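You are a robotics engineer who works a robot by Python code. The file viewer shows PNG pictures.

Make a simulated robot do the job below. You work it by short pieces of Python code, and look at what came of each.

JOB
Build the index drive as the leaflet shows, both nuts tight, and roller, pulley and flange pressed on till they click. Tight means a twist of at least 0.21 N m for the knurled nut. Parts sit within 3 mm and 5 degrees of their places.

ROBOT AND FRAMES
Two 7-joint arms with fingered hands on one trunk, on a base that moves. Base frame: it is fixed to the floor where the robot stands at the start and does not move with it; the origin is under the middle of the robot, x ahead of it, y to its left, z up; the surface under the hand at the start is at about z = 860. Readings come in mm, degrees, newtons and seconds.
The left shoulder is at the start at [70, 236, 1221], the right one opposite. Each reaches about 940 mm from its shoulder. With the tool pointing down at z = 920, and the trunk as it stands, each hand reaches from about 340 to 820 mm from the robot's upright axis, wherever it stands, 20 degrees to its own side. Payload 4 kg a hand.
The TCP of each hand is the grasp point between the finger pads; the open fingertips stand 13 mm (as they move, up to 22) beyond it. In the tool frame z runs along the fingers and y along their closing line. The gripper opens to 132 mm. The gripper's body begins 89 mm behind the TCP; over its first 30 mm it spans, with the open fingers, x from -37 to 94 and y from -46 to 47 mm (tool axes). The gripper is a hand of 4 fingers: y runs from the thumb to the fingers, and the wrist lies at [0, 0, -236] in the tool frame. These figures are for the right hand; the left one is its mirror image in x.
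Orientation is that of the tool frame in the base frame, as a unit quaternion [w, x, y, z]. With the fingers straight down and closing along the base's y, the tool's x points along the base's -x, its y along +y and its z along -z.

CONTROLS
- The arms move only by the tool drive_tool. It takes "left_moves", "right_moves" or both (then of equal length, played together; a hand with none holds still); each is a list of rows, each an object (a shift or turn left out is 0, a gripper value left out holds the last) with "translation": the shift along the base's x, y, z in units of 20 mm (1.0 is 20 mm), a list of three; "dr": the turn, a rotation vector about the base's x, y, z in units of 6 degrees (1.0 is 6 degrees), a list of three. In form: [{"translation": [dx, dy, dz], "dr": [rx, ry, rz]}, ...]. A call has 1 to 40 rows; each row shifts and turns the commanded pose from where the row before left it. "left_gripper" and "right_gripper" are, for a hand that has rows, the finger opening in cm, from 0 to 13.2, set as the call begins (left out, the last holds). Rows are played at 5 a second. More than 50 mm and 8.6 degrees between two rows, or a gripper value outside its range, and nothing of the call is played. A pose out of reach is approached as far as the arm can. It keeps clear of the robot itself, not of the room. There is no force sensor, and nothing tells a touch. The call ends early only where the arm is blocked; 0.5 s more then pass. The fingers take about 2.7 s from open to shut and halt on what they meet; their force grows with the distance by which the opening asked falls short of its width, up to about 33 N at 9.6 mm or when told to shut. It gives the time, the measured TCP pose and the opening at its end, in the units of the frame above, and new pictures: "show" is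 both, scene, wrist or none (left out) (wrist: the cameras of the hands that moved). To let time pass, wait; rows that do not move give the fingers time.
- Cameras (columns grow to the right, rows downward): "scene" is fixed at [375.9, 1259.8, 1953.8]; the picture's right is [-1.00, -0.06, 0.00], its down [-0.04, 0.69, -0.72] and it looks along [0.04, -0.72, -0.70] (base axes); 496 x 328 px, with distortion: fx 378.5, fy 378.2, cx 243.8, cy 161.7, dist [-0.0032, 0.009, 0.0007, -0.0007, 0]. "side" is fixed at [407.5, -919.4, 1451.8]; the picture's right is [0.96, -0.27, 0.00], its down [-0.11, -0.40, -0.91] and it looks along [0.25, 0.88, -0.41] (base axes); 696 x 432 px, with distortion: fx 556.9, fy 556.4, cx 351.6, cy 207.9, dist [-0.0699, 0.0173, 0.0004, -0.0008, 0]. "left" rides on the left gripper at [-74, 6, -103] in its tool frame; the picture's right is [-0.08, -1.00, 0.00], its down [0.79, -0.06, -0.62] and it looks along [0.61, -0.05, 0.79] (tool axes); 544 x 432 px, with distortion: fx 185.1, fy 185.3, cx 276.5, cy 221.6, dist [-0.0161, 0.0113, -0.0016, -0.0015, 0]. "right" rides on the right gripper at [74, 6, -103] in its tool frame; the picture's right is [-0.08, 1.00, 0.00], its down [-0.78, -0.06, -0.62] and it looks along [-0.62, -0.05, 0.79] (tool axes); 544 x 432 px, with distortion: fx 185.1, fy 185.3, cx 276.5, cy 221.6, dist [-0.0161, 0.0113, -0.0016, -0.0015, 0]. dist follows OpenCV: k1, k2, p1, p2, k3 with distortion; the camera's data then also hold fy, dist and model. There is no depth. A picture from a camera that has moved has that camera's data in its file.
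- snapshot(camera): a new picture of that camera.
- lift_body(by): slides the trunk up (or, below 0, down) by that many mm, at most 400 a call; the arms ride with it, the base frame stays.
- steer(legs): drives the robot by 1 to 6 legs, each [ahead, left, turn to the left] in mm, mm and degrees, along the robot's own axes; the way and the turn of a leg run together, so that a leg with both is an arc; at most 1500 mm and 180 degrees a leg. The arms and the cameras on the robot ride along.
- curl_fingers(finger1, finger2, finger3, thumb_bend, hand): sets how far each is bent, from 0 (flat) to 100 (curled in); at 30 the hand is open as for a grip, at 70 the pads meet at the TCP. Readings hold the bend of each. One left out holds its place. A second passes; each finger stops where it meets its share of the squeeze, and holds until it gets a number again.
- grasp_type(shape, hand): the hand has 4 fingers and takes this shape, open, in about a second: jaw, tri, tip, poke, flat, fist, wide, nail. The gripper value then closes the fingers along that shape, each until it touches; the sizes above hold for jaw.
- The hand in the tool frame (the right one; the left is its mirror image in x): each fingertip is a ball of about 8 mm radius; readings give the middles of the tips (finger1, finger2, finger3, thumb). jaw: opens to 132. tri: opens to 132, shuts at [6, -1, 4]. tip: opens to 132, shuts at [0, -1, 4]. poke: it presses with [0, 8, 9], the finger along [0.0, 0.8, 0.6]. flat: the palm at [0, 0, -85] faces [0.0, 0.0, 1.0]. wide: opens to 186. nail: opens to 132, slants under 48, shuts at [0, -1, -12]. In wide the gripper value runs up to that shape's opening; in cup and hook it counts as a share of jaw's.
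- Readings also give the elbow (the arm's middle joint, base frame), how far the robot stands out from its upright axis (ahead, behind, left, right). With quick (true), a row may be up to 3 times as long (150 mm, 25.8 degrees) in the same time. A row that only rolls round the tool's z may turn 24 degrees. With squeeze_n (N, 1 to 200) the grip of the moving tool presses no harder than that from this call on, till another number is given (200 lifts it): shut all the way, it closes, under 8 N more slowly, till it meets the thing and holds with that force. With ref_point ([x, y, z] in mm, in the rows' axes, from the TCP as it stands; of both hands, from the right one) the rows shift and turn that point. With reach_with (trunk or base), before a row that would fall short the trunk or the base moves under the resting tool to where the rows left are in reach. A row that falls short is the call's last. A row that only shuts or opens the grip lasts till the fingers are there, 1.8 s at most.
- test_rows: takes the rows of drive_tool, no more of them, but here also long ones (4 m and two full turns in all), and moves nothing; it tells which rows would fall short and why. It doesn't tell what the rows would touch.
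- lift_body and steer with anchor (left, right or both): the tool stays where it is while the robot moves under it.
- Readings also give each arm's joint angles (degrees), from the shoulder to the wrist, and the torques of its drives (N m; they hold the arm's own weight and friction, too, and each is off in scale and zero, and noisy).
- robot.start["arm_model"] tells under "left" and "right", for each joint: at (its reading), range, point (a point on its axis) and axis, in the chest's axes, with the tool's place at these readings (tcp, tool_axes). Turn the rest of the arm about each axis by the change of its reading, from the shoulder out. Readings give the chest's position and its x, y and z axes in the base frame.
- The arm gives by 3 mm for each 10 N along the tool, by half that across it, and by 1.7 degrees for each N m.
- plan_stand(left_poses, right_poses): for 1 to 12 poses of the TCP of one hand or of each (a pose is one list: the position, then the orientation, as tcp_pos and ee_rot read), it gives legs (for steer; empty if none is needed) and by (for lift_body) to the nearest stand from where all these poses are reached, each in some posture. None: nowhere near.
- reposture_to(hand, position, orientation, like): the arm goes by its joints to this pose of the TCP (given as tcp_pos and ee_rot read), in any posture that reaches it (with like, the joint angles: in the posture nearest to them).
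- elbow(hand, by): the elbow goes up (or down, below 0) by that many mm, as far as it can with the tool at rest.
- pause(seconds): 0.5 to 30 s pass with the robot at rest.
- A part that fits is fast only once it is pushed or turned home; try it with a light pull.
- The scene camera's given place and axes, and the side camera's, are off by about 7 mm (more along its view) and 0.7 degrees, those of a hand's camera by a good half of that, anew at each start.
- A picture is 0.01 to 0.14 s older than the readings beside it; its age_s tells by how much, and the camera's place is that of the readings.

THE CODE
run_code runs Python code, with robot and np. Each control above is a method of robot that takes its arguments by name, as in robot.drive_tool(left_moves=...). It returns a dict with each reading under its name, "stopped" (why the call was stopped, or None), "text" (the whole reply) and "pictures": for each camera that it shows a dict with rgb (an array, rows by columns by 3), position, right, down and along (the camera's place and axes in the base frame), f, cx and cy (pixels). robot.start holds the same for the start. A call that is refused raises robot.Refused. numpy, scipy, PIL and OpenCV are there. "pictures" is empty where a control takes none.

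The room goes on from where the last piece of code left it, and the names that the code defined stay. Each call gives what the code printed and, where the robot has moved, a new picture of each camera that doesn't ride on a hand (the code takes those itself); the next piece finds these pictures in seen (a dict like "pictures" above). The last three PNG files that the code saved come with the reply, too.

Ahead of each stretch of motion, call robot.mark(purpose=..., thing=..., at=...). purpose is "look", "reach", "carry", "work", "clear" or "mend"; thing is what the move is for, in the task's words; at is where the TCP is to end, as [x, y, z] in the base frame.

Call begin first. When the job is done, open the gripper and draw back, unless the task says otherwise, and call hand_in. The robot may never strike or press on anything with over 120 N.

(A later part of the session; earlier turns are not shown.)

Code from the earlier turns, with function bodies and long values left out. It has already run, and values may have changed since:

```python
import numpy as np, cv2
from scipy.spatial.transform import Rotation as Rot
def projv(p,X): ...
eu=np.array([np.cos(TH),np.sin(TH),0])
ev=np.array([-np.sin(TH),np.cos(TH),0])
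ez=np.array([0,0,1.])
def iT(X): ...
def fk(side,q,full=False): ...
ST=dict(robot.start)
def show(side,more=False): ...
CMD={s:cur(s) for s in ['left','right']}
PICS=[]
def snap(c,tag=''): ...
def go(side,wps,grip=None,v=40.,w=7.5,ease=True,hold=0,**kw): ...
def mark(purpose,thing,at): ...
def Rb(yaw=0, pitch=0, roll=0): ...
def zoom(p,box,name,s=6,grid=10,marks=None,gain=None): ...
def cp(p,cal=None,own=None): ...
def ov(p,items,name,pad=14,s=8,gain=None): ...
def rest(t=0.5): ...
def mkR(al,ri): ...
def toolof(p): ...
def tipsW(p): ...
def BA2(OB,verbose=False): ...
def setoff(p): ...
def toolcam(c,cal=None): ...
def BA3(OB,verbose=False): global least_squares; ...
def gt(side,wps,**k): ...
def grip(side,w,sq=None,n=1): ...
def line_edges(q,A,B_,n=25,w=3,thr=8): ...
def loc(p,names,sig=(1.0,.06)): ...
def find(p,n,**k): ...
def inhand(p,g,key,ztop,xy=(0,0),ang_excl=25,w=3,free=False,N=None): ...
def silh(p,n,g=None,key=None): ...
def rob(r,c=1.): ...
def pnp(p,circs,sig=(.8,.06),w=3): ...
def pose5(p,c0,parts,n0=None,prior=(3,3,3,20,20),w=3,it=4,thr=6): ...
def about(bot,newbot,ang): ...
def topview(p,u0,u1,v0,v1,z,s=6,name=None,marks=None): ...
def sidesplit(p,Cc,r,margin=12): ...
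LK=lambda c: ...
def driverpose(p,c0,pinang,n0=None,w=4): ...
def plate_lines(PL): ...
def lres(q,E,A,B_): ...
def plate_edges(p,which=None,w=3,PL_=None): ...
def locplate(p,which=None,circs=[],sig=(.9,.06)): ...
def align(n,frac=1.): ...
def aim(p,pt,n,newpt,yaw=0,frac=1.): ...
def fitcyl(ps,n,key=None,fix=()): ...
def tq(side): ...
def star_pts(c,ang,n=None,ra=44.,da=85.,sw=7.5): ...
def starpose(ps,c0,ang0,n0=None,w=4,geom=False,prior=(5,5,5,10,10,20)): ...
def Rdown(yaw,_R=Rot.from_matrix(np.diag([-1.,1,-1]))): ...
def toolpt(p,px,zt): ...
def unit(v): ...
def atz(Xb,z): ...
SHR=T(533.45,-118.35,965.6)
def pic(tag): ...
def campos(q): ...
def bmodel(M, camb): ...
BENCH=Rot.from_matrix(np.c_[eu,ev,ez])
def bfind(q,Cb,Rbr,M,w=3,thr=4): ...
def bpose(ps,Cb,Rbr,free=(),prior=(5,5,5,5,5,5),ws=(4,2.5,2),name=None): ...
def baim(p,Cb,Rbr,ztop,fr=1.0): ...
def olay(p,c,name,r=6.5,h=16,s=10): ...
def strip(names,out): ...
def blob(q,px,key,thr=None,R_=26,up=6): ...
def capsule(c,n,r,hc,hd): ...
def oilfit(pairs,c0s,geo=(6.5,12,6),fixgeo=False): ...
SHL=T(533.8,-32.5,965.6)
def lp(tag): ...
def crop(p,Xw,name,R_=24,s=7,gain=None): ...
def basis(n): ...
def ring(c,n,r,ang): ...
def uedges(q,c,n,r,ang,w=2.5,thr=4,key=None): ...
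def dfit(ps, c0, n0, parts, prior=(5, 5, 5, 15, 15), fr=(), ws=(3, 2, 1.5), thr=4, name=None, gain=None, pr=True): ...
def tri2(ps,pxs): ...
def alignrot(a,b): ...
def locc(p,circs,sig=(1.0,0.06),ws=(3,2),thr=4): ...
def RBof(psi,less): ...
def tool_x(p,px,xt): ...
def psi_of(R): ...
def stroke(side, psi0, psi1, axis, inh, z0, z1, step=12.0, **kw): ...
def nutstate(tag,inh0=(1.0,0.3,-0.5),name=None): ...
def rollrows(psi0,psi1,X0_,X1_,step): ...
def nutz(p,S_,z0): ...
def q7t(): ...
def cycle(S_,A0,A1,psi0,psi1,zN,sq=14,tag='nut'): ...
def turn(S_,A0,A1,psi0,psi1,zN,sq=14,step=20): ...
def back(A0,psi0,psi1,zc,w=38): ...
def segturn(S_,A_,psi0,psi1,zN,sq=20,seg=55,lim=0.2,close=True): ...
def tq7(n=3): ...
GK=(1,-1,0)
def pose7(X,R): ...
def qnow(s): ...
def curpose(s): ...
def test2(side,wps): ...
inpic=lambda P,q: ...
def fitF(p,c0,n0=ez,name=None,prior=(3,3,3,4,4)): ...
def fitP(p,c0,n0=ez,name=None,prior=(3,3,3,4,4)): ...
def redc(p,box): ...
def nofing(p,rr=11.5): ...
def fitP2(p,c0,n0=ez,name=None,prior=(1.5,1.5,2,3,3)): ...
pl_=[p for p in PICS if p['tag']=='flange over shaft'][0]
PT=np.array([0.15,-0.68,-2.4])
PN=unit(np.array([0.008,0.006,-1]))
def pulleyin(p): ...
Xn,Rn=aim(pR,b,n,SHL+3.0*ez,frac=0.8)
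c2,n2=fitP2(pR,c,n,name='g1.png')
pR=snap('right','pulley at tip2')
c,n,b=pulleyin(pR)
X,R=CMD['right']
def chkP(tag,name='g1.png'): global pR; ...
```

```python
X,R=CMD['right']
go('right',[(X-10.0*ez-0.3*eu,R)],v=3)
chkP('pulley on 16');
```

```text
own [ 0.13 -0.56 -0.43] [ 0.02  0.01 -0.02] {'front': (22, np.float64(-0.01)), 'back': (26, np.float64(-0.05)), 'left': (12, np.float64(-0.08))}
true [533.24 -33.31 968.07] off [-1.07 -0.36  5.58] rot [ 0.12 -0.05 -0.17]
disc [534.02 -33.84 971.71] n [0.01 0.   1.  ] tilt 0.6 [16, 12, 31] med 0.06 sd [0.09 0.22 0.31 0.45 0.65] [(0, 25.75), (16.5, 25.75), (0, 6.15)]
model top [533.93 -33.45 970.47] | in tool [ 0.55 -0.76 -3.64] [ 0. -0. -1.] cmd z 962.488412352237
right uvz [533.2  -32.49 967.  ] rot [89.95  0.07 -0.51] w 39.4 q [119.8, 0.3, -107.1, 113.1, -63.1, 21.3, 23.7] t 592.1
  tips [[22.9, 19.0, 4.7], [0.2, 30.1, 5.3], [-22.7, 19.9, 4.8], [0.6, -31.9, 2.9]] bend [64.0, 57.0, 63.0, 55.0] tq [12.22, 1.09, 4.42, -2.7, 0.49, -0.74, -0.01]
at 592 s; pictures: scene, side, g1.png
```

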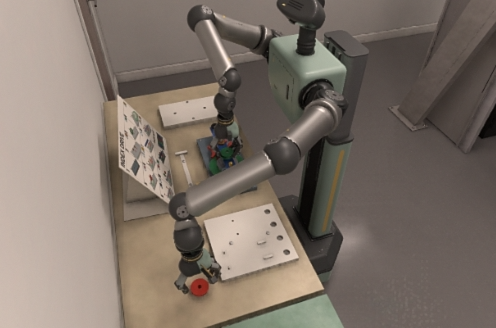

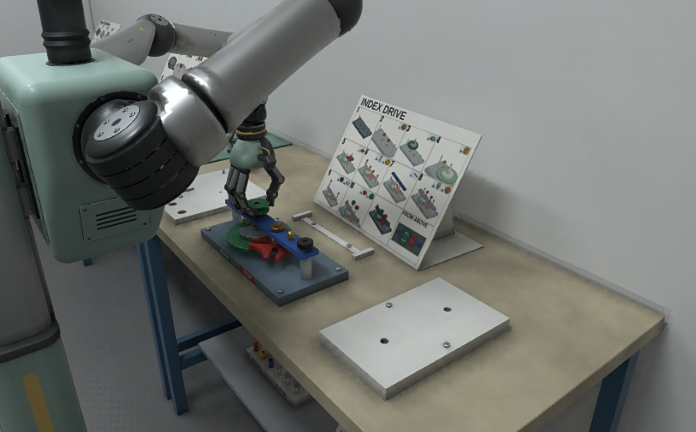

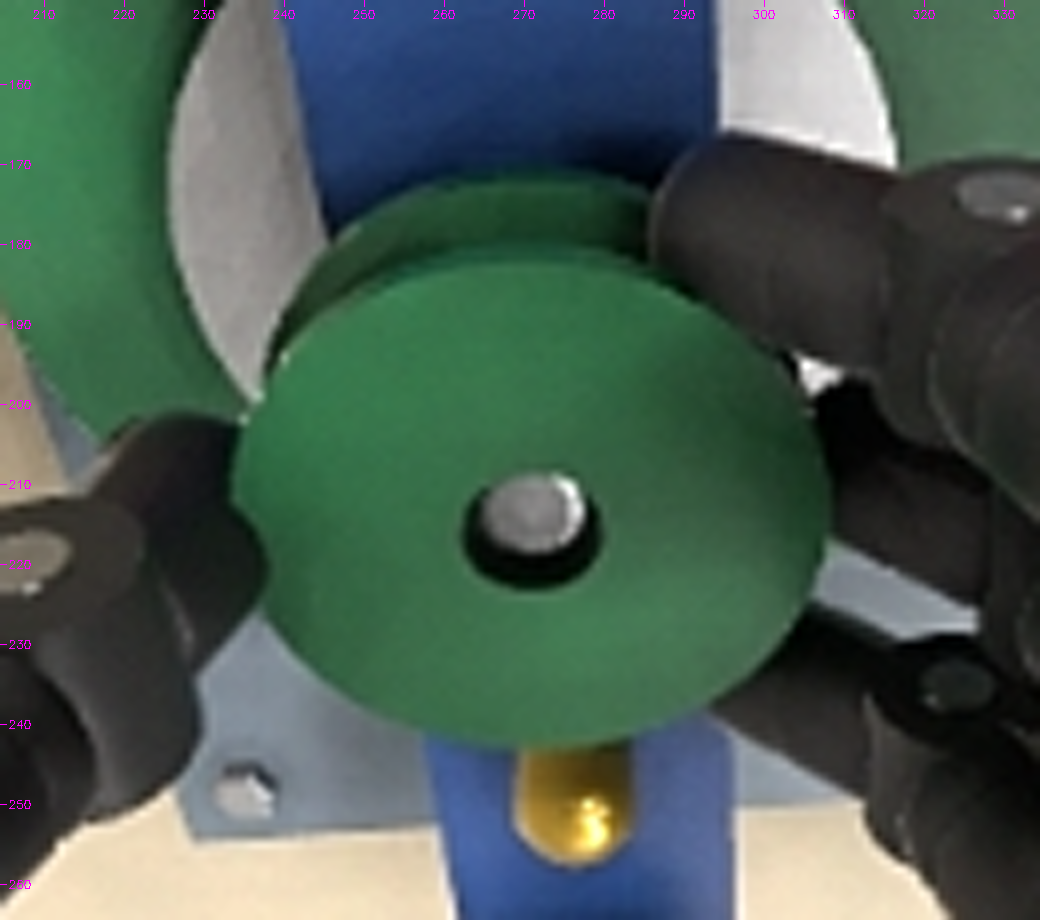

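```python
X,R=CMD['right']
go('right',[(X-4.0*ez,R)],v=2)
chkP('pulley press1');
```

```text
own [ 0.17 -0.48 -0.51] [ 0.02  0.   -0.01] {'front': (22, np.float64(-0.01)), 'back': (25, np.float64(-0.05)), 'left': (13, np.float64(-0.02))}
true [533.48 -33.24 967.58] off [-0.83 -0.28  9.09] rot [ 0.12 -0.01 -0.14]
disc [534.12 -33.79 971.63] n [0.01 0.   1.  ] tilt 0.6 [16, 11, 32] med 0.04 sd [0.08 0.21 0.3  0.45 0.66] [(0, 25.75), (16.5, 25.75), (0, 6.15)]
model top [534.17 -33.37 969.98] | in tool [ 0.58 -0.62 -4.04] [ 0.   -0.01 -1.  ] cmd z 958.488412352237
right uvz [533.43 -32.47 966.5 ] rot [89.95  0.07 -0.51] w 39.5 q [119.7, 0.3, -107.2, 112.8, -63.1, 21.3, 23.4] t 593.0
  tips [[23.3, 19.2, 4.0], [0.2, 30.1, 5.3], [-22.7, 19.9, 4.8], [0.6, -31.9, 2.9]] bend [64.0, 57.0, 63.0, 55.0] tq [10.68, 0.05, 2.34, -3.74, 0.92, -1.47, 0.06]
at 593 s; pictures: scene, side, g1.png
```

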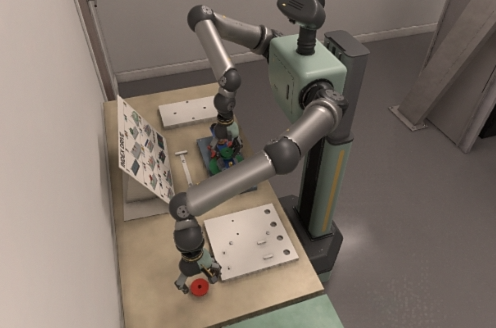

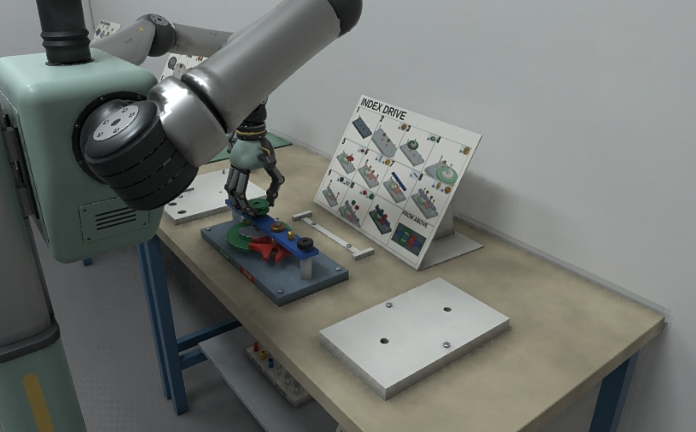

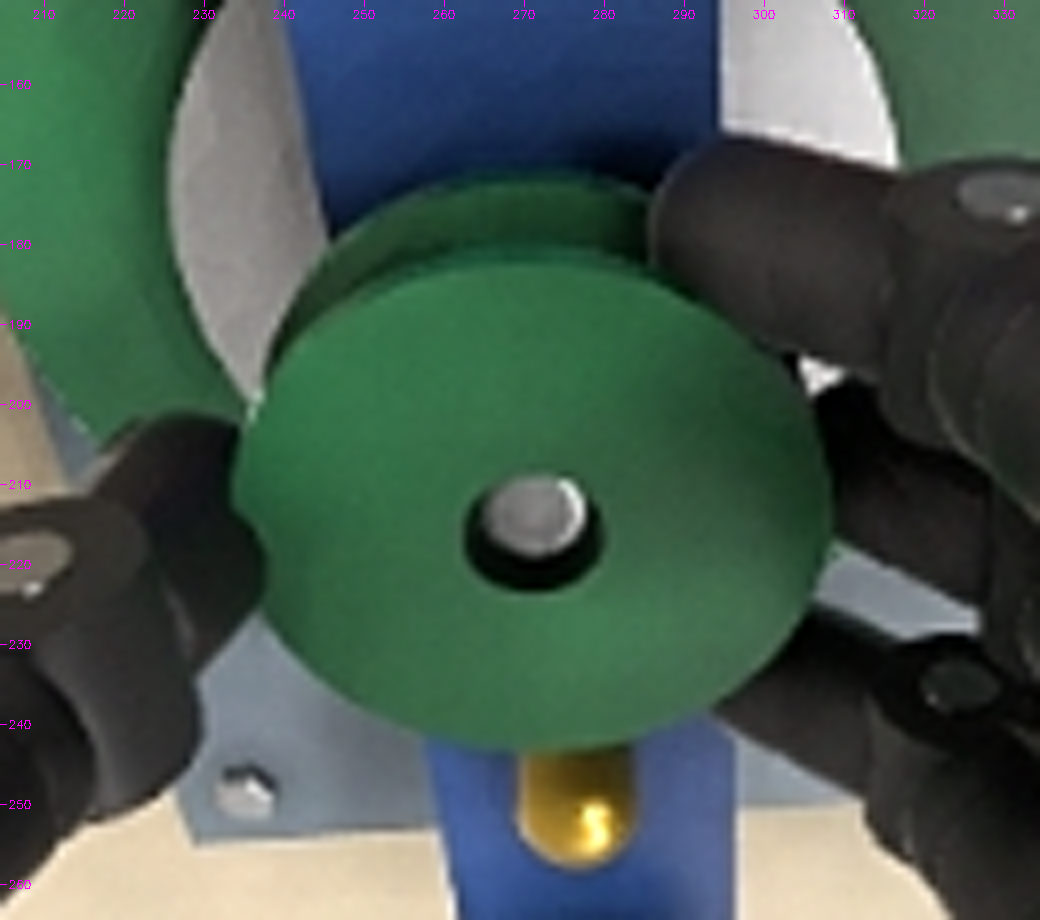

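```python
def jac(side):
    q=np.array(ST[side+'_joint angles'],float); x0,r0=fk(side,q); J=np.zeros((6,7))
    for i in range(7):
        d=q.copy(); d[i]+=0.1; x,r=fk(side,d); J[:3,i]=(x-x0)/1000/np.radians(.1); J[3:,i]=Rot.from_matrix(r@r0.T).as_rotvec()/np.radians(.1)
    return J
def force(side,t0,t=None):
    J=jac(side); dt=(tq(side) if t is None else np.array(t))-t0
    w=np.array([1,1,1,1,6,6,6.])/0.6
    F=np.linalg.lstsq(J[:3].T*w[:,None],dt*w,rcond=None)[0]
    Fb=Rot.from_euler('z',21.9,degrees=True).apply(F)
    return BENCH.inv().apply(Fb), dt-J[:3].T@F
t0=np.array([16.2,2.9,6.4,-3.5,-0.05,-0.03,0.06])
print(jac('right').round(3))
print(force('right',t0)); print(force('right',t0,[12.22, 1.09, 4.42, -2.7, 0.49, -0.74, -0.01])); print(force('right',t0,[15.73, 3.3, 6.72, -3.75, 0.2, -0.41, 0.07]))
print([(p['id'],p['tag']) for p in PICS if 'roll' in p['tag'] or 'press' in p['tag']])
for p in PICS:
    if ('roll' in p['tag'] or 'press' in p['tag']) and 'tcp' in p: print(p['id'],p['tag'],iT(p['tcp']))
```

```text
[[ 0.25  0.26 -0.15 -0.35 -0.12 -0.22  0.  ]
 [-0.   -0.14  0.37 -0.2   0.28 -0.09 -0.  ]
 [ 0.3   0.15  0.26 -0.13 -0.    0.    0.  ]
 [ 0.    0.5   0.87 -0.47  0.86 -0.39 -0.  ]
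 [-1.    0.   -0.01  0.29  0.36  0.92 -0.01]
 [-0.   -0.87  0.5   0.83  0.36 -0.   -1.  ]]
(array([  4.29,   5.36, -21.17]), array([-0.17, -0.11,  0.09, -0.36, -0.01,  0.01,  0.  ]))
(array([  1.87,   2.83, -13.19]), array([-0.45,  0.03,  0.67,  0.35, -0.03, -0.03, -0.07]))
(array([ 1.09,  1.39, -1.23]), array([-0.38,  0.49,  0.29,  0.25, -0.  , -0.01,  0.01]))
[(50, 'over roller'), (60, 'over roller2'), (61, 'roller pre'), (62, 'roller grip'), (63, 'roller lift'), (64, 'roller hover'), (65, 'roller half'), (66, 'roller z916.5'), (67, 'roller z914'), (68, 'roller z911.5'), (69, 'roller pull'), (70, 'roller dropped'), (71, 'roller regrip'), (72, 'roller press5'), (73, 'roller press10'), (74, 'roller press14'), (75, 'roller press18'), (76, 'roller pressed'), (77, 'roller grip3'), (78, 'roller pull2'), (260, 'pulley press1')]
50 over roller [490.98 335.81 924.2 ]
60 over roller2 [490.69 336.99 925.  ]
61 roller pre [492.79 337.14 890.4 ]
62 roller grip [492.74 336.73 890.1 ]
63 roller lift [491.93 337.15 914.9 ]
64 roller hover [533.87  29.22 938.3 ]
65 roller half [533.77  27.32 921.1 ]
66 roller z916.5 [534.06  28.61 916.4 ]
67 roller z914 [536.01  28.92 915.3 ]
68 roller z911.5 [534.52  28.96 913.9 ]
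69 roller pull [534.7   29.43 918.1 ]
70 roller dropped [534.74  29.52 918.2 ]
71 roller regrip [535.24  29.43 919.8 ]
72 roller press5 [533.93  31.02 916.3 ]
73 roller press10 [533.73  32.71 912.8 ]
74 roller press14 [533.94  32.41 911.6 ]
75 roller press18 [535.34  33.8  910.4 ]
76 roller pressed [534.51  27.57 922.8 ]
77 roller grip3 [531.09  28.7  913.  ]
78 roller pull2 [532.63  30.45 916.6 ]
260 pulley press1 [533.43 -32.47 966.5 ]
at 593 s; pictures: none, as the robot has not moved
```

```python
X,R=CMD['right']
go('right',[(X-4.0*ez-0.9*eu-1.1*ev,R)],v=2)
chkP('pulley press2'); print(force('right',t0))
```

```text
own [ 1.   -0.73  0.4 ] [ 0.02 -0.01 -0.02] {'front': (22, np.float64(0.02)), 'back': (25, np.float64(-0.06)), 'left': (12, np.float64(-0.09))}
true [533.45 -32.65 966.72] off [ 0.03  1.41 12.23] rot [ 0.21 -0.14 -0.23]
disc [534.22 -33.48 971.83] n [0.02 0.01 1.  ] tilt 1.2 [17, 11, 32] med 0.14 sd [0.09 0.18 0.27 0.45 0.6 ] [(0, 25.75), (16.5, 25.75), (0, 6.15)]
model top [534.14 -32.79 969.12] | in tool [ 0.85 -0.76 -5.11] [-0.   -0.02 -1.  ] cmd z 954.488412352237
right uvz [532.69 -30.79 966.6 ] rot [89.79 -0.06 -0.32] w 39.9 q [119.6, 0.4, -107.2, 113.1, -63.1, 20.9, 23.7] t 593.9
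  tips [[23.3, 19.2, 4.0], [0.2, 30.1, 5.3], [-22.7, 19.9, 4.8], [0.6, -31.9, 2.9]] bend [64.0, 57.0, 63.0, 55.0] tq [7.02, -1.69, 0.2, -1.06, 1.22, -1.06, 0.09]
(array([  2.26,   5.52, -31.54]), array([-0.18,  0.19,  0.28,  0.37, -0.01, -0.02,  0.03]))
at 594 s; pictures: scene, side, g1.png
```

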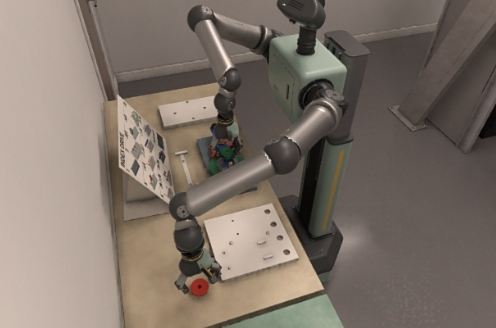

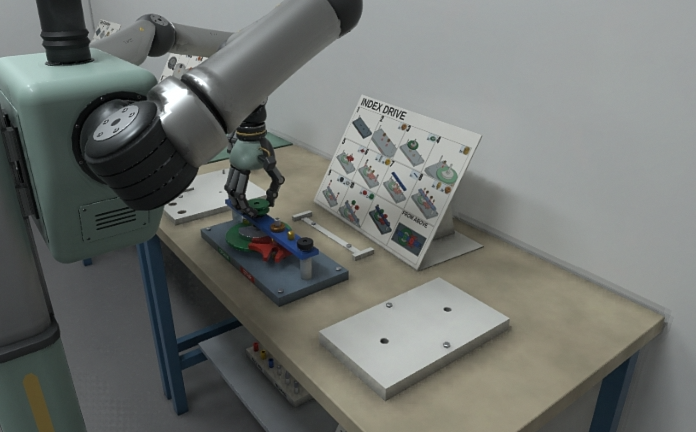

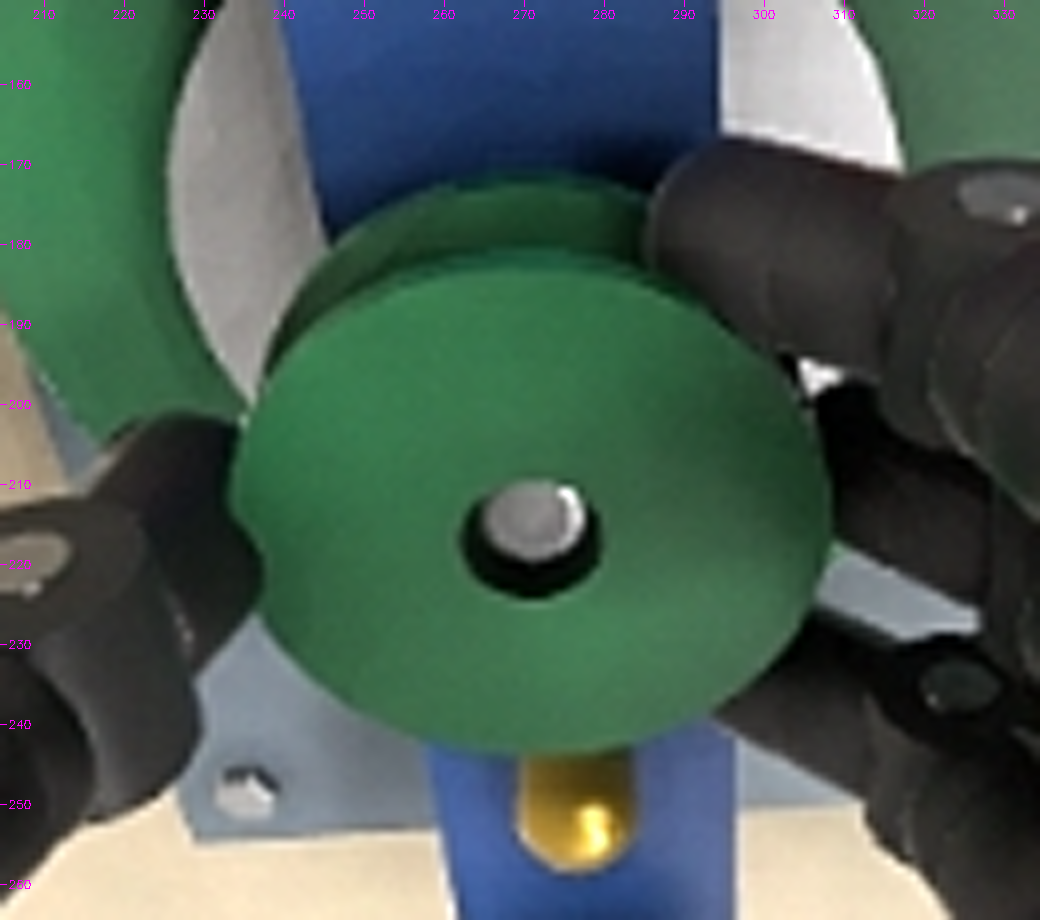

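```python
X,R=CMD['right']
go('right',[(atz(X,970.0)+1.2*eu+1.2*ev,R)],v=6)
chkP('pulley pull1'); print(force('right',t0))
```

```text
own [ 0.78 -0.7  -0.41] [ 0.02 -0.01 -0.  ] {'front': (22, np.float64(0.02)), 'back': (25, np.float64(-0.03)), 'left': (12, np.float64(-0.05))}
true [533.2  -32.76 968.51] off [-1.42  0.1  -1.49] rot [-0.09 -0.01 -0.11]
disc [533.71 -33.48 971.88] n [0.01 0.   1.  ] tilt 0.6 [16, 12, 32] med 0.07 sd [0.08 0.22 0.32 0.48 0.64] [(0, 25.75), (16.5, 25.75), (0, 6.15)]
model top [533.89 -32.89 970.91] | in tool [ 0.75 -0.5  -3.36] [ 0.01 -0.01 -1.  ] cmd z 970.0
right uvz [533.42 -31.94 967.6 ] rot [89.95  0.1  -0.76] w 39.7 q [119.9, 0.4, -106.8, 113.2, -63.5, 21.5, 23.7] t 594.9
  tips [[23.2, 18.4, 4.9], [0.2, 30.1, 5.3], [-22.7, 19.9, 4.8], [0.6, -31.9, 2.9]] bend [64.0, 57.0, 63.0, 55.0] tq [18.82, 3.96, 8.84, -4.63, 0.51, -0.56, 0.08]
(array([1.23, 2.61, 6.69]), array([ 0.28,  0.11, -0.06,  0.67,  0.01, -0.02,  0.02]))
at 595 s; pictures: scene, side, g1.png
```

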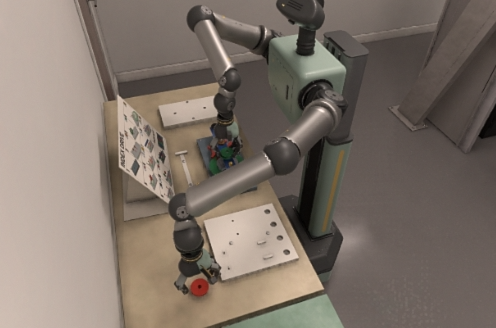

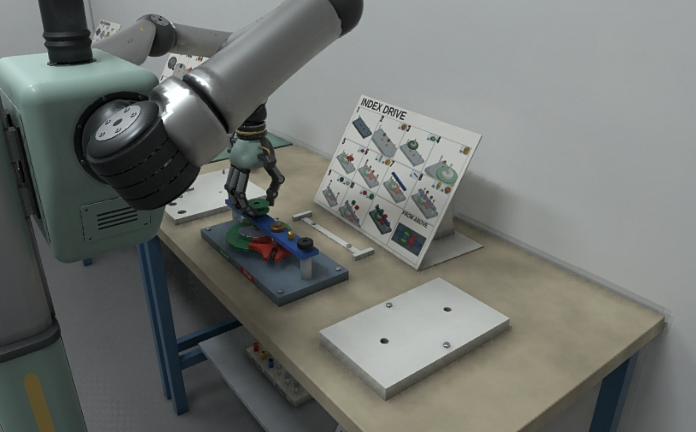

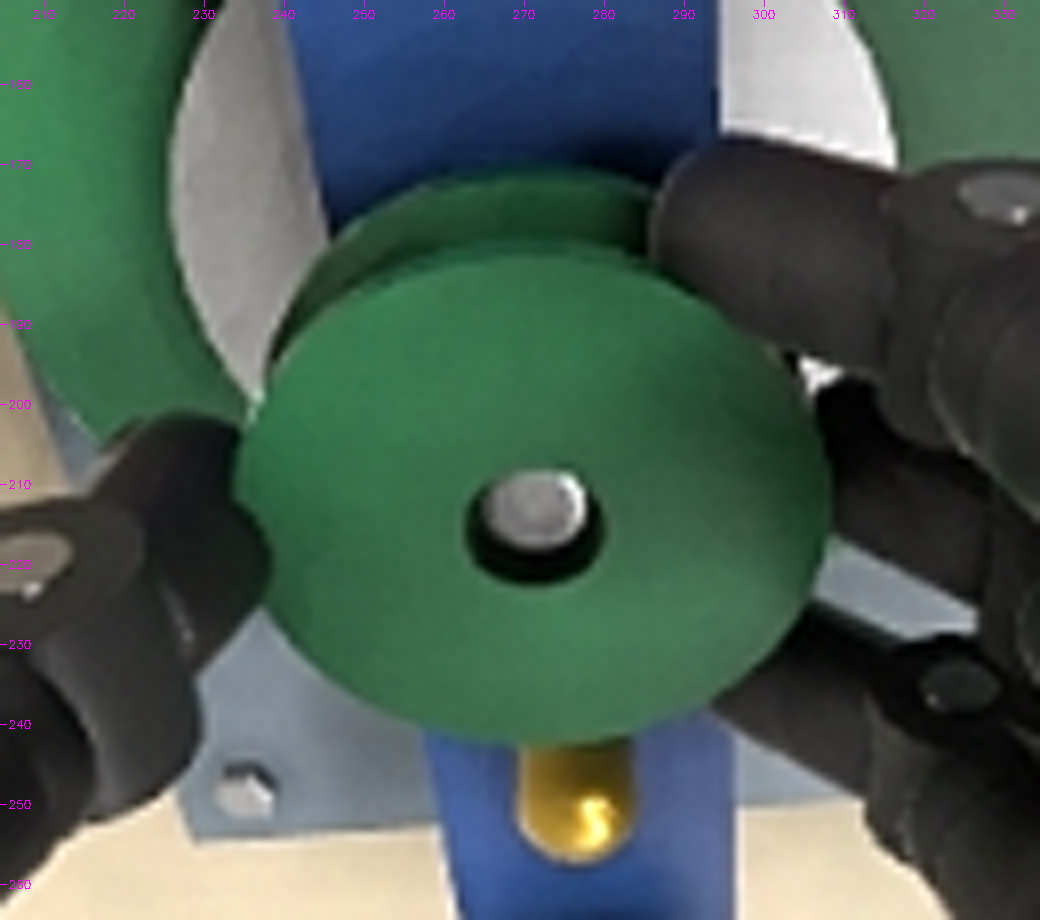

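```python
X,R=CMD['right']
go('right',[(atz(X,972.5)-0.2*eu-0.4*ev,R)],v=3)
chkP('pulley pull2'); print(force('right',t0))
```

```text
own [ 1.79 -0.48 -0.3 ] [ 0.01 -0.03 -0.02] {'front': (20, np.float64(0.01)), 'back': (26, np.float64(-0.02)), 'left': (11, np.float64(-0.06))}
true [533.18 -32.54 972.93] off [-1.24  0.71  0.43] rot [ 0.06 -0.11 -0.08]
disc [533.62 -33.28 976.51] n [-0.    0.01  1.  ] tilt 0.4 [16, 13, 31] med 0.06 sd [0.08 0.19 0.28 0.46 0.65] [(0, 25.75), (16.5, 25.75), (0, 6.15)]
model top [533.87 -32.67 975.33] | in tool [ 0.77 -0.43 -3.58] [ 0.    0.01 -1.  ] cmd z 972.5
right uvz [534.24 -31.5  972.6 ] rot [89.95  0.   -0.41] w 39.2 q [120.2, 0.6, -106.4, 113.4, -63.6, 21.7, 23.8] t 595.6
  tips [[23.2, 18.4, 4.9], [0.2, 30.1, 5.3], [-22.7, 19.9, 4.8], [0.6, -31.9, 2.9]] bend [64.0, 57.0, 63.0, 55.0] tq [17.03, 3.28, 7.41, -3.87, 0.19, 0.01, 0.02]
(array([-0.46,  0.67,  3.06]), array([ 0.02,  0.13, -0.09,  0.01,  0.01,  0.  , -0.04]))
at 596 s; pictures: scene, side, g1.png
```

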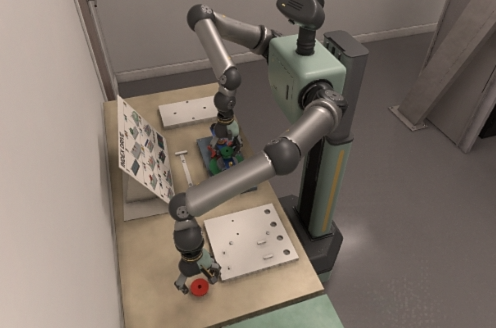

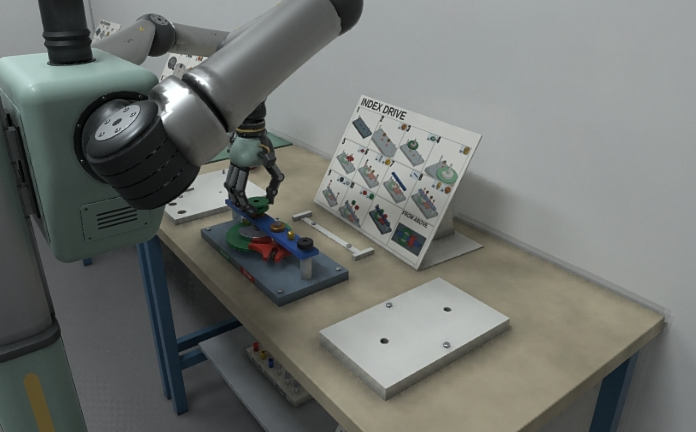

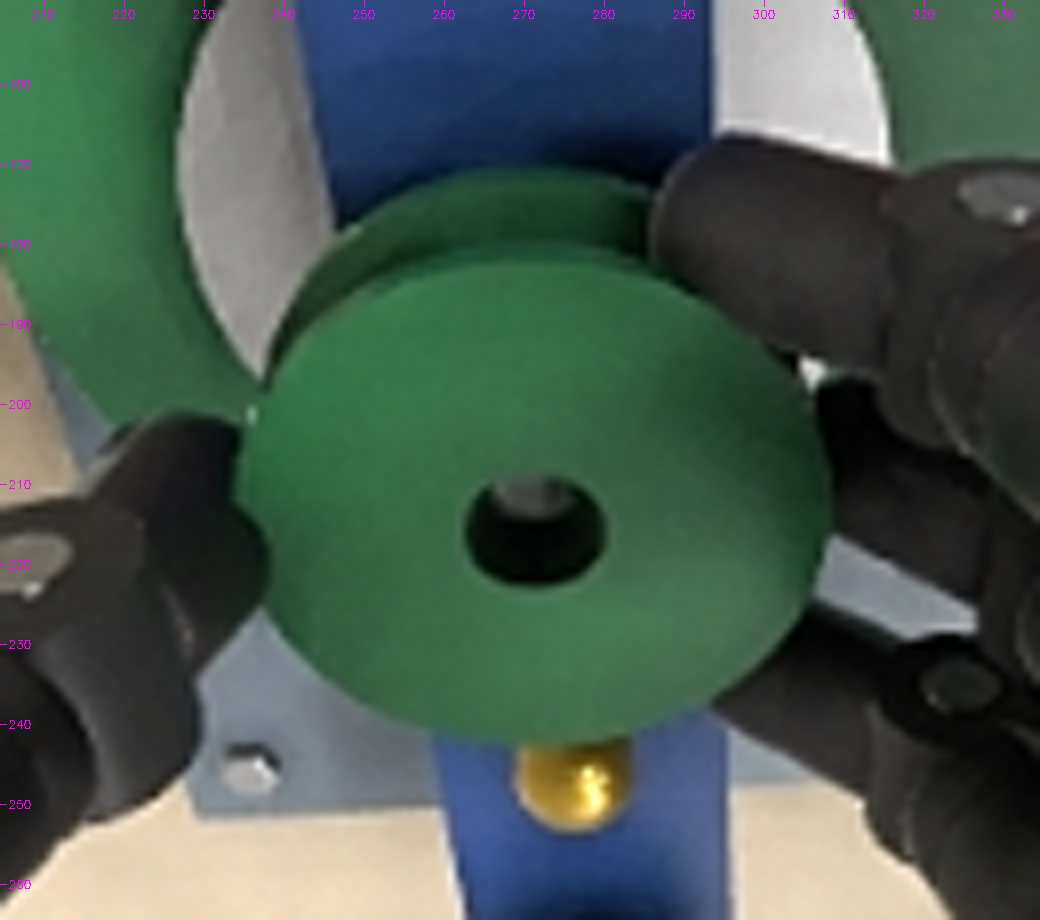

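```python
X,R=CMD['right']
mark('work','press the pulley home from above',atz(SHL,980))
go('right',[(atz(X,968.2),R)],v=5)
grip('right',64)
Xc=atz(X,991)+0.8*eu
go('right',[(Xc,Rb(90))],v=14,ease=False)
grip('right',6)
pR=snap('right','pulley top hover'); locplate(pR); show('right',1)
c2,n2=fitP2(pR,atz(SHL,970.8),ez,name=None)
zoom(pR,(205,140,335,265),'g1.png',s=8,gain=(0,170))
t0=tq('right')
```

```text
own [1.1  0.   0.35] [-0.01 -0.02 -0.  ] {'front': (26, np.float64(0.01)), 'back': (31, np.float64(-0.06))}
true [534.48 -32.45 991.01] off [-0.74  0.8   0.01] rot [-0.1   0.13 -0.01]
right uvz [533.51 -31.43 990.8 ] rot [89.95 -0.03 -0.16] w 6.1 q [121.8, 1.8, -104.7, 113.5, -64.5, 23.6, 23.4] t 600.4
  tips [[22.5, 10.6, 5.1], [0.2, 9.9, 5.2], [-23.0, 8.3, 5.3], [-0.1, -11.2, 3.2]] bend [69.0, 69.0, 69.0, 68.0] tq [16.01, 3.38, 6.31, -3.15, -0.05, -0.03, 0.01]
disc [534.01 -33.2  971.97] n [0.01 0.   1.  ] tilt 0.5 [0, 14, 22] med 0.20 sd [0.16 0.61 0.81 2.6  1.32] [(0, 25.75), (16.5, 25.75), (0, 6.15)]
at 600 s; pictures: scene, side, g1.png
```

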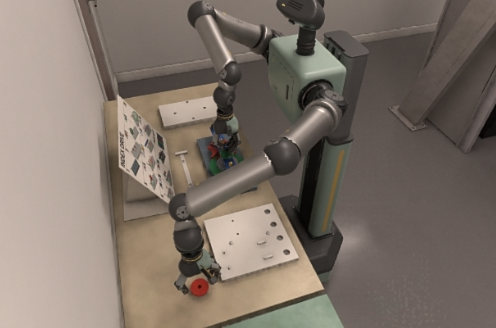

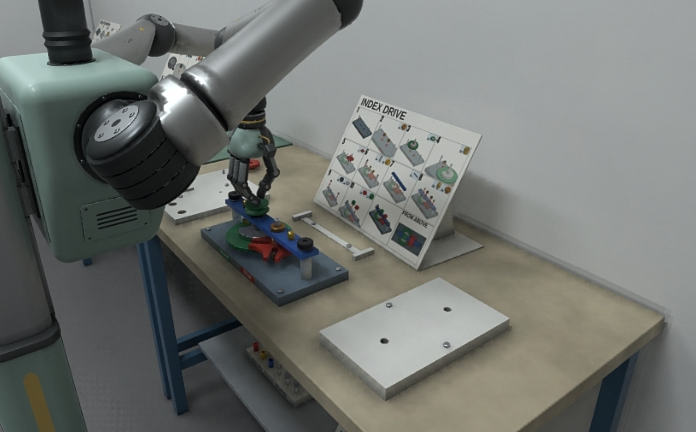

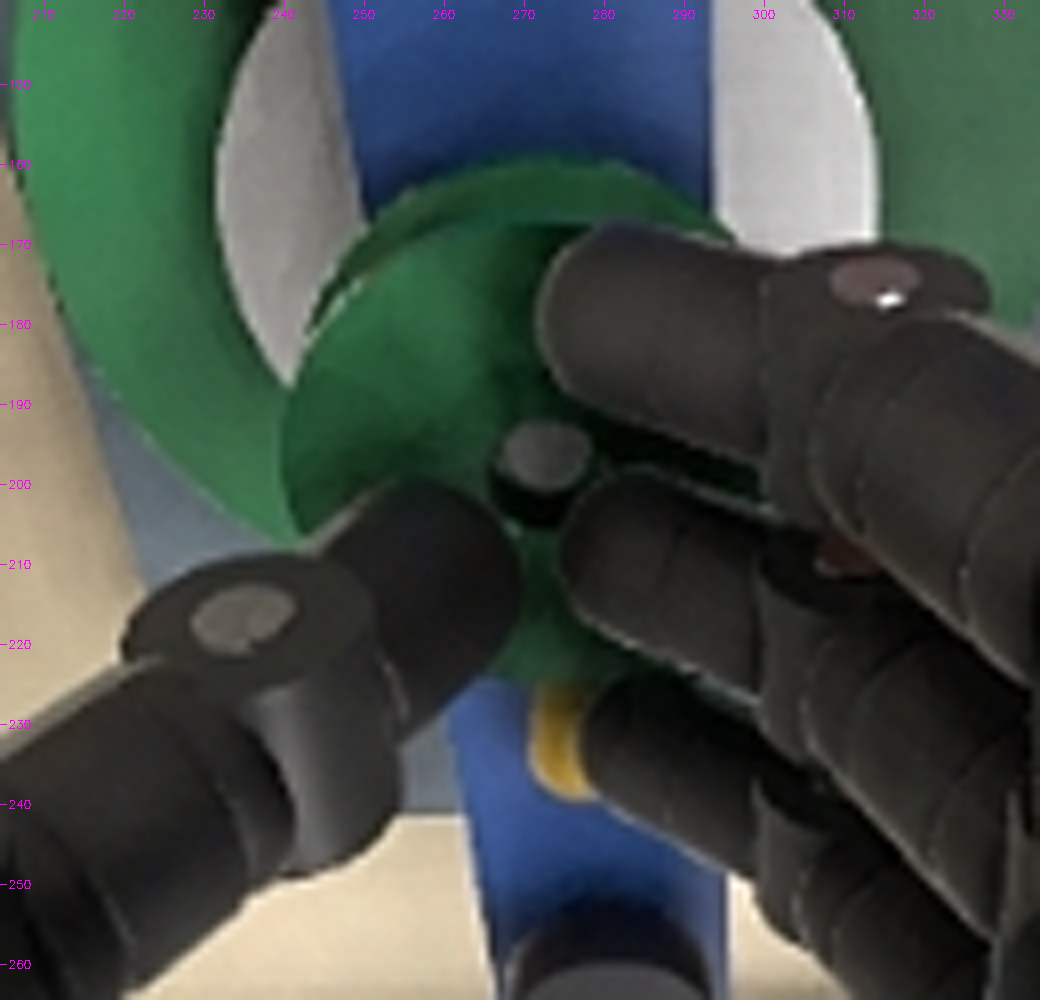

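```python
X0,R=CMD['right']; Xp0=atz(X0,984.5)
def pressP(d,v=3):
    go('right',([(Xp0,R)] if CMD['right'][0][2]>986 else [])+[(Xp0-d*ez-0.08*d*eu-0.13*d*ev,R)],v=v)
def chkT(tag):
    global pR
    pR=snap('right',tag); locplate(pR); show('right',1); print(force('right',t0))
    m=nofing(pR)
    c,n,_=dfit([pR],atz(SHL,970),ez,[[16.5,25.75,'near',GK,m]],prior=(.3,.3,6,.3,.3),ws=(4,3,2))
    zoom(pR,(205,140,335,265),'g1.png',s=8,gain=(0,170))
c,n,_=dfit([pR],atz(SHL,970),ez,[[16.5,25.75,'near',GK,nofing(pR)]],prior=(.3,.3,6,.3,.3),ws=(4,3,2))
pressP(17); chkT('pulley top17')
```

```text
disc [534.09 -32.55 969.93] n [-0.  0.  1.] tilt 0.0 [14] med 0.06 sd [0.22 0.29 0.93 0.3  0.3 ] [(16.5, 25.75)]
own [1.78 0.   1.18] [-0.01 -0.03 -0.02] {'front': (25, np.float64(0.05)), 'back': (31, np.float64(-0.08))}
true [531.73 -31.61 982.56] off [-2.12  3.86 15.06] rot [ 0.2  -0.16 -0.09]
right uvz [530.76 -30.25 981.3 ] rot [89.79 -0.13  0.19] w 8.4 q [121.4, 1.3, -106.0, 113.7, -63.2, 22.4, 23.9] t 602.9
  tips [[22.6, 6.9, 1.2], [0.0, 6.8, 2.4], [-23.3, 6.1, 2.4], [0.1, -7.6, 0.1]] bend [71.0, 71.0, 71.0, 69.0] tq [6.44, -0.4, -3.75, -1.3, -0.46, -1.53, 0.03]
(array([  6.71,   1.54, -36.11]), array([-0.21,  0.31, -0.21, -0.52,  0.01,  0.02,  0.02]))
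disc [534.05 -32.6  969.55] n [-0.  0.  1.] tilt 0.1 [11] med 0.11 sd [0.2  0.3  0.96 0.3  0.3 ] [(16.5, 25.75)]
at 603 s; pictures: scene, side, g1.png
```

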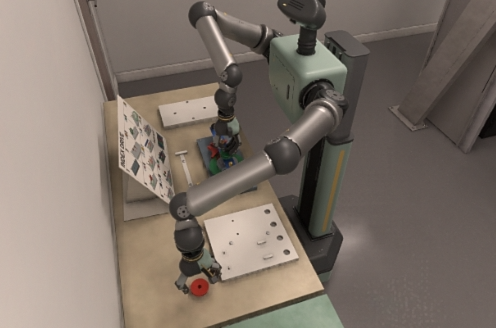

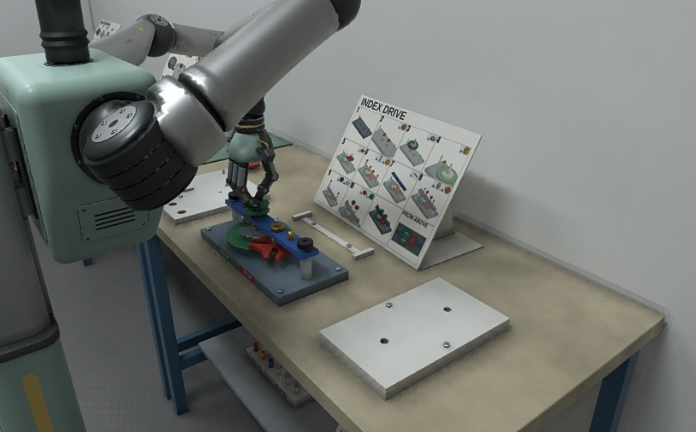

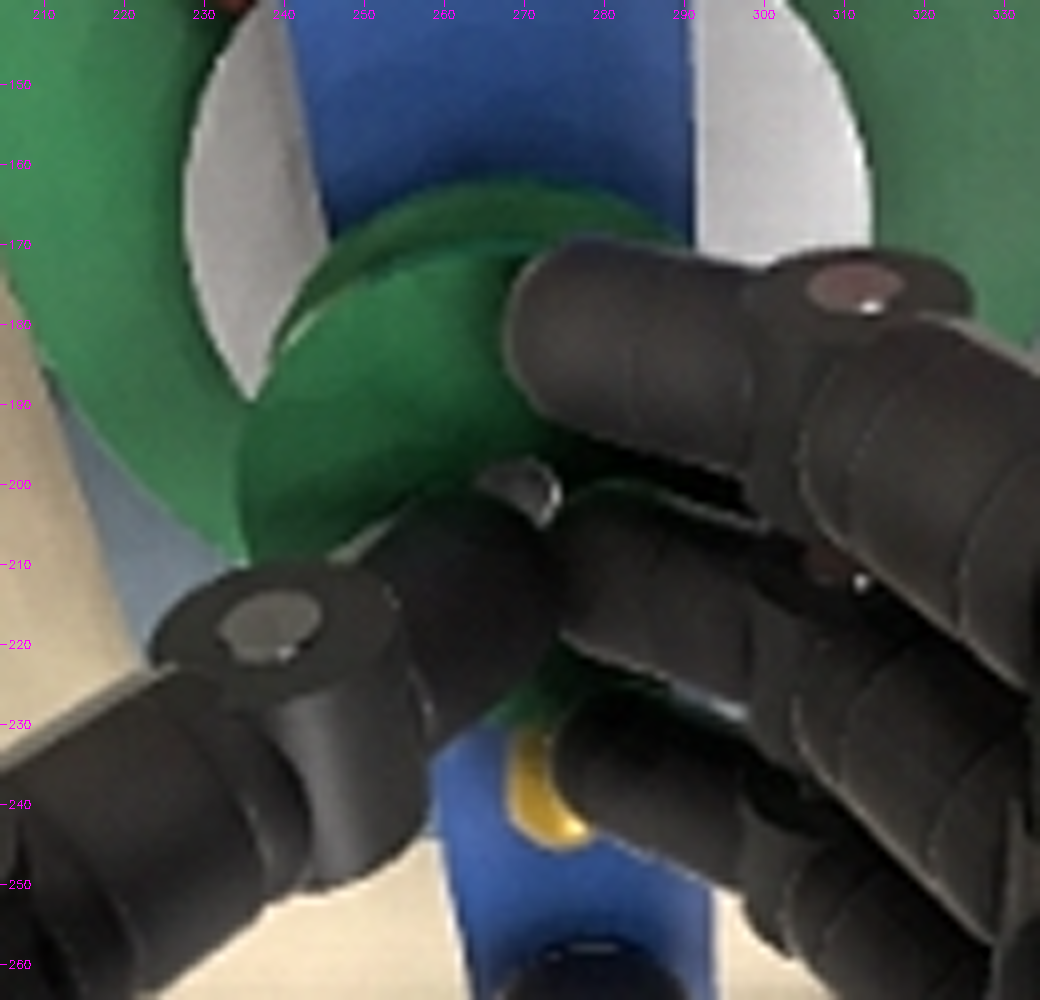

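```python
X,R=CMD['right']
go('right',[(X-7*ez-0.5*ev,R)],v=2.5); chkT('pulley top24')
```

```text
own [0.36 0.   0.38] [ 0.    0.   -0.02] {'front': (25, np.float64(-0.02)), 'back': (32, np.float64(-0.06))}
true [532.1  -32.69 981.46] off [-1.75  3.28 20.96] rot [ 0.5  -0.17 -0.22]
right uvz [532.42 -32.3  980.  ] rot [89.79 -0.07  0.51] w 8.5 q [121.0, 1.5, -106.1, 113.6, -63.0, 22.1, 23.7] t 604.3
  tips [[23.7, 4.4, 0.8], [0.3, 8.2, 1.6], [-23.6, 4.3, 1.3], [-0.5, -5.3, -0.8]] bend [72.0, 71.0, 73.0, 73.0] tq [1.82, -3.56, -6.45, 1.21, -0.23, -1.21, 0.08]
(array([  4.97,   2.12, -49.8 ]), array([-0.23, -0.29,  0.3 , -0.28, -0.02,  0.  ,  0.07]))
disc [534.37 -32.69 966.59] n [-0.  0.  1.] tilt 0.1 [17] med 0.15 sd [0.21 0.35 1.04 0.31 0.3 ] [(16.5, 25.75)]
at 604 s; pictures: scene, side, g1.png
```

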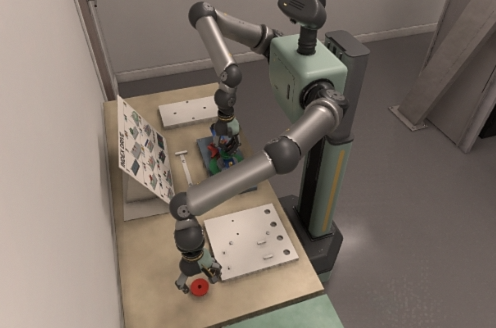

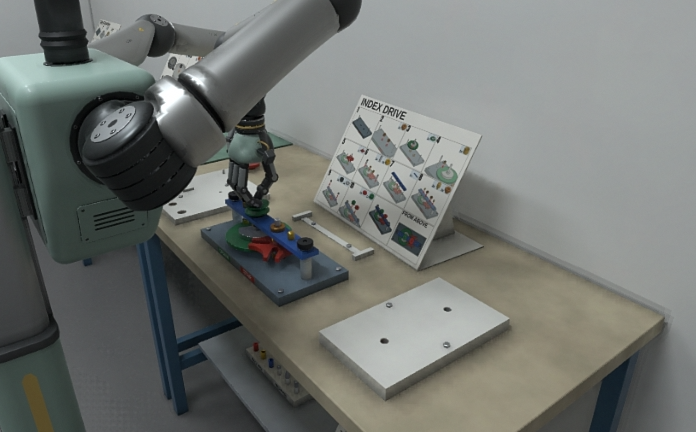

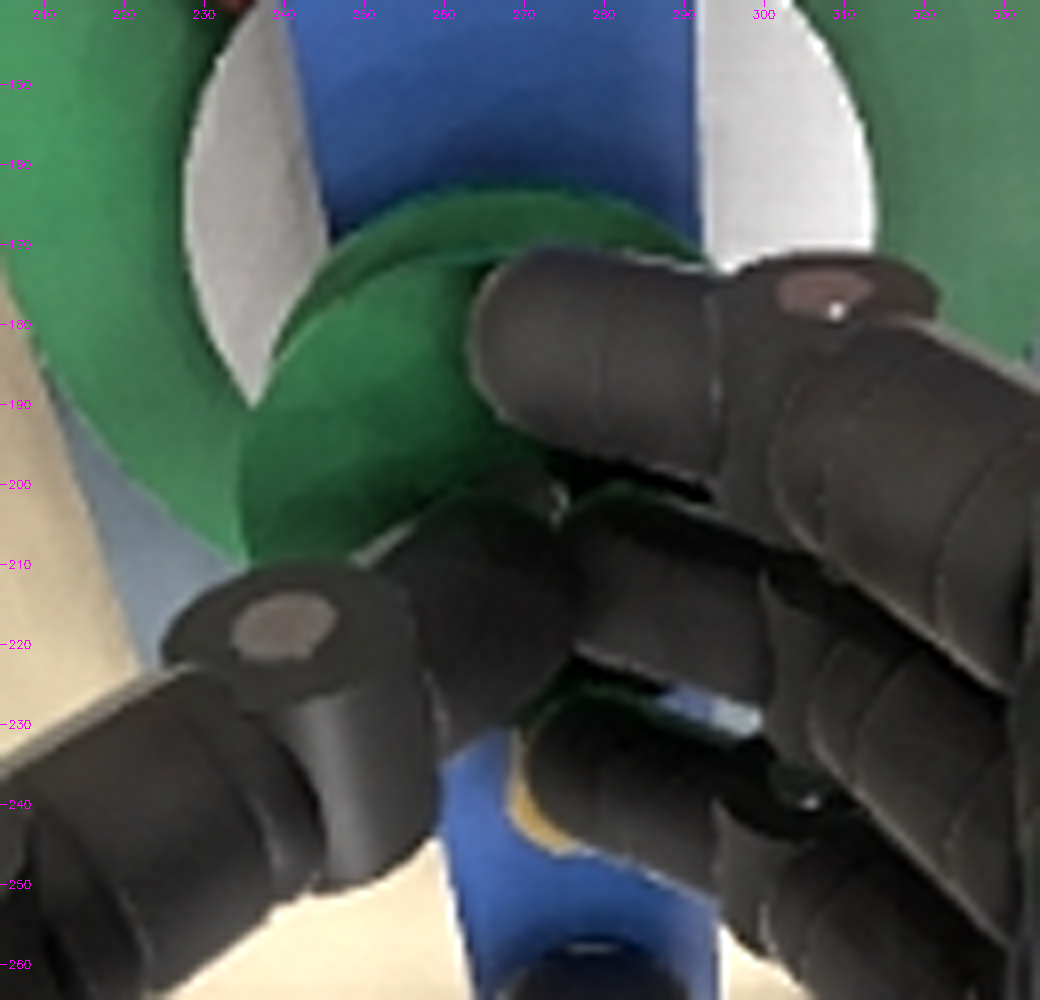

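```python
pL=snap('left','pulley side view'); q=cp(pL)
u=projv(q,np.array([atz(SHL,z) for z in (942,950,965.6,972)])); print(u)
zoom(pL,(0,330,110,432),'h1.png',s=10,gain=(0,200))
ov(pL,[(atz(SHL,950),14.8),(atz(SHL,942),14.8),(atz(SHL,972),25.75),(atz(SHL,955.5),25.75)],'h2.png',s=14,pad=20,gain=(0,200))
pa=[p for p in PICS if p['tag']=='l10a'][0]
zoom(pa,(0,0,110,110),'h3.png',s=9,gain=(0,200))
```

```text
[[ 47.2  374.49]
 [ 41.62 380.99]
 [ 29.64 394.78]
 [ 24.24 400.94]]
at 604 s; pictures: h1.png, h2.png, h3.png
```

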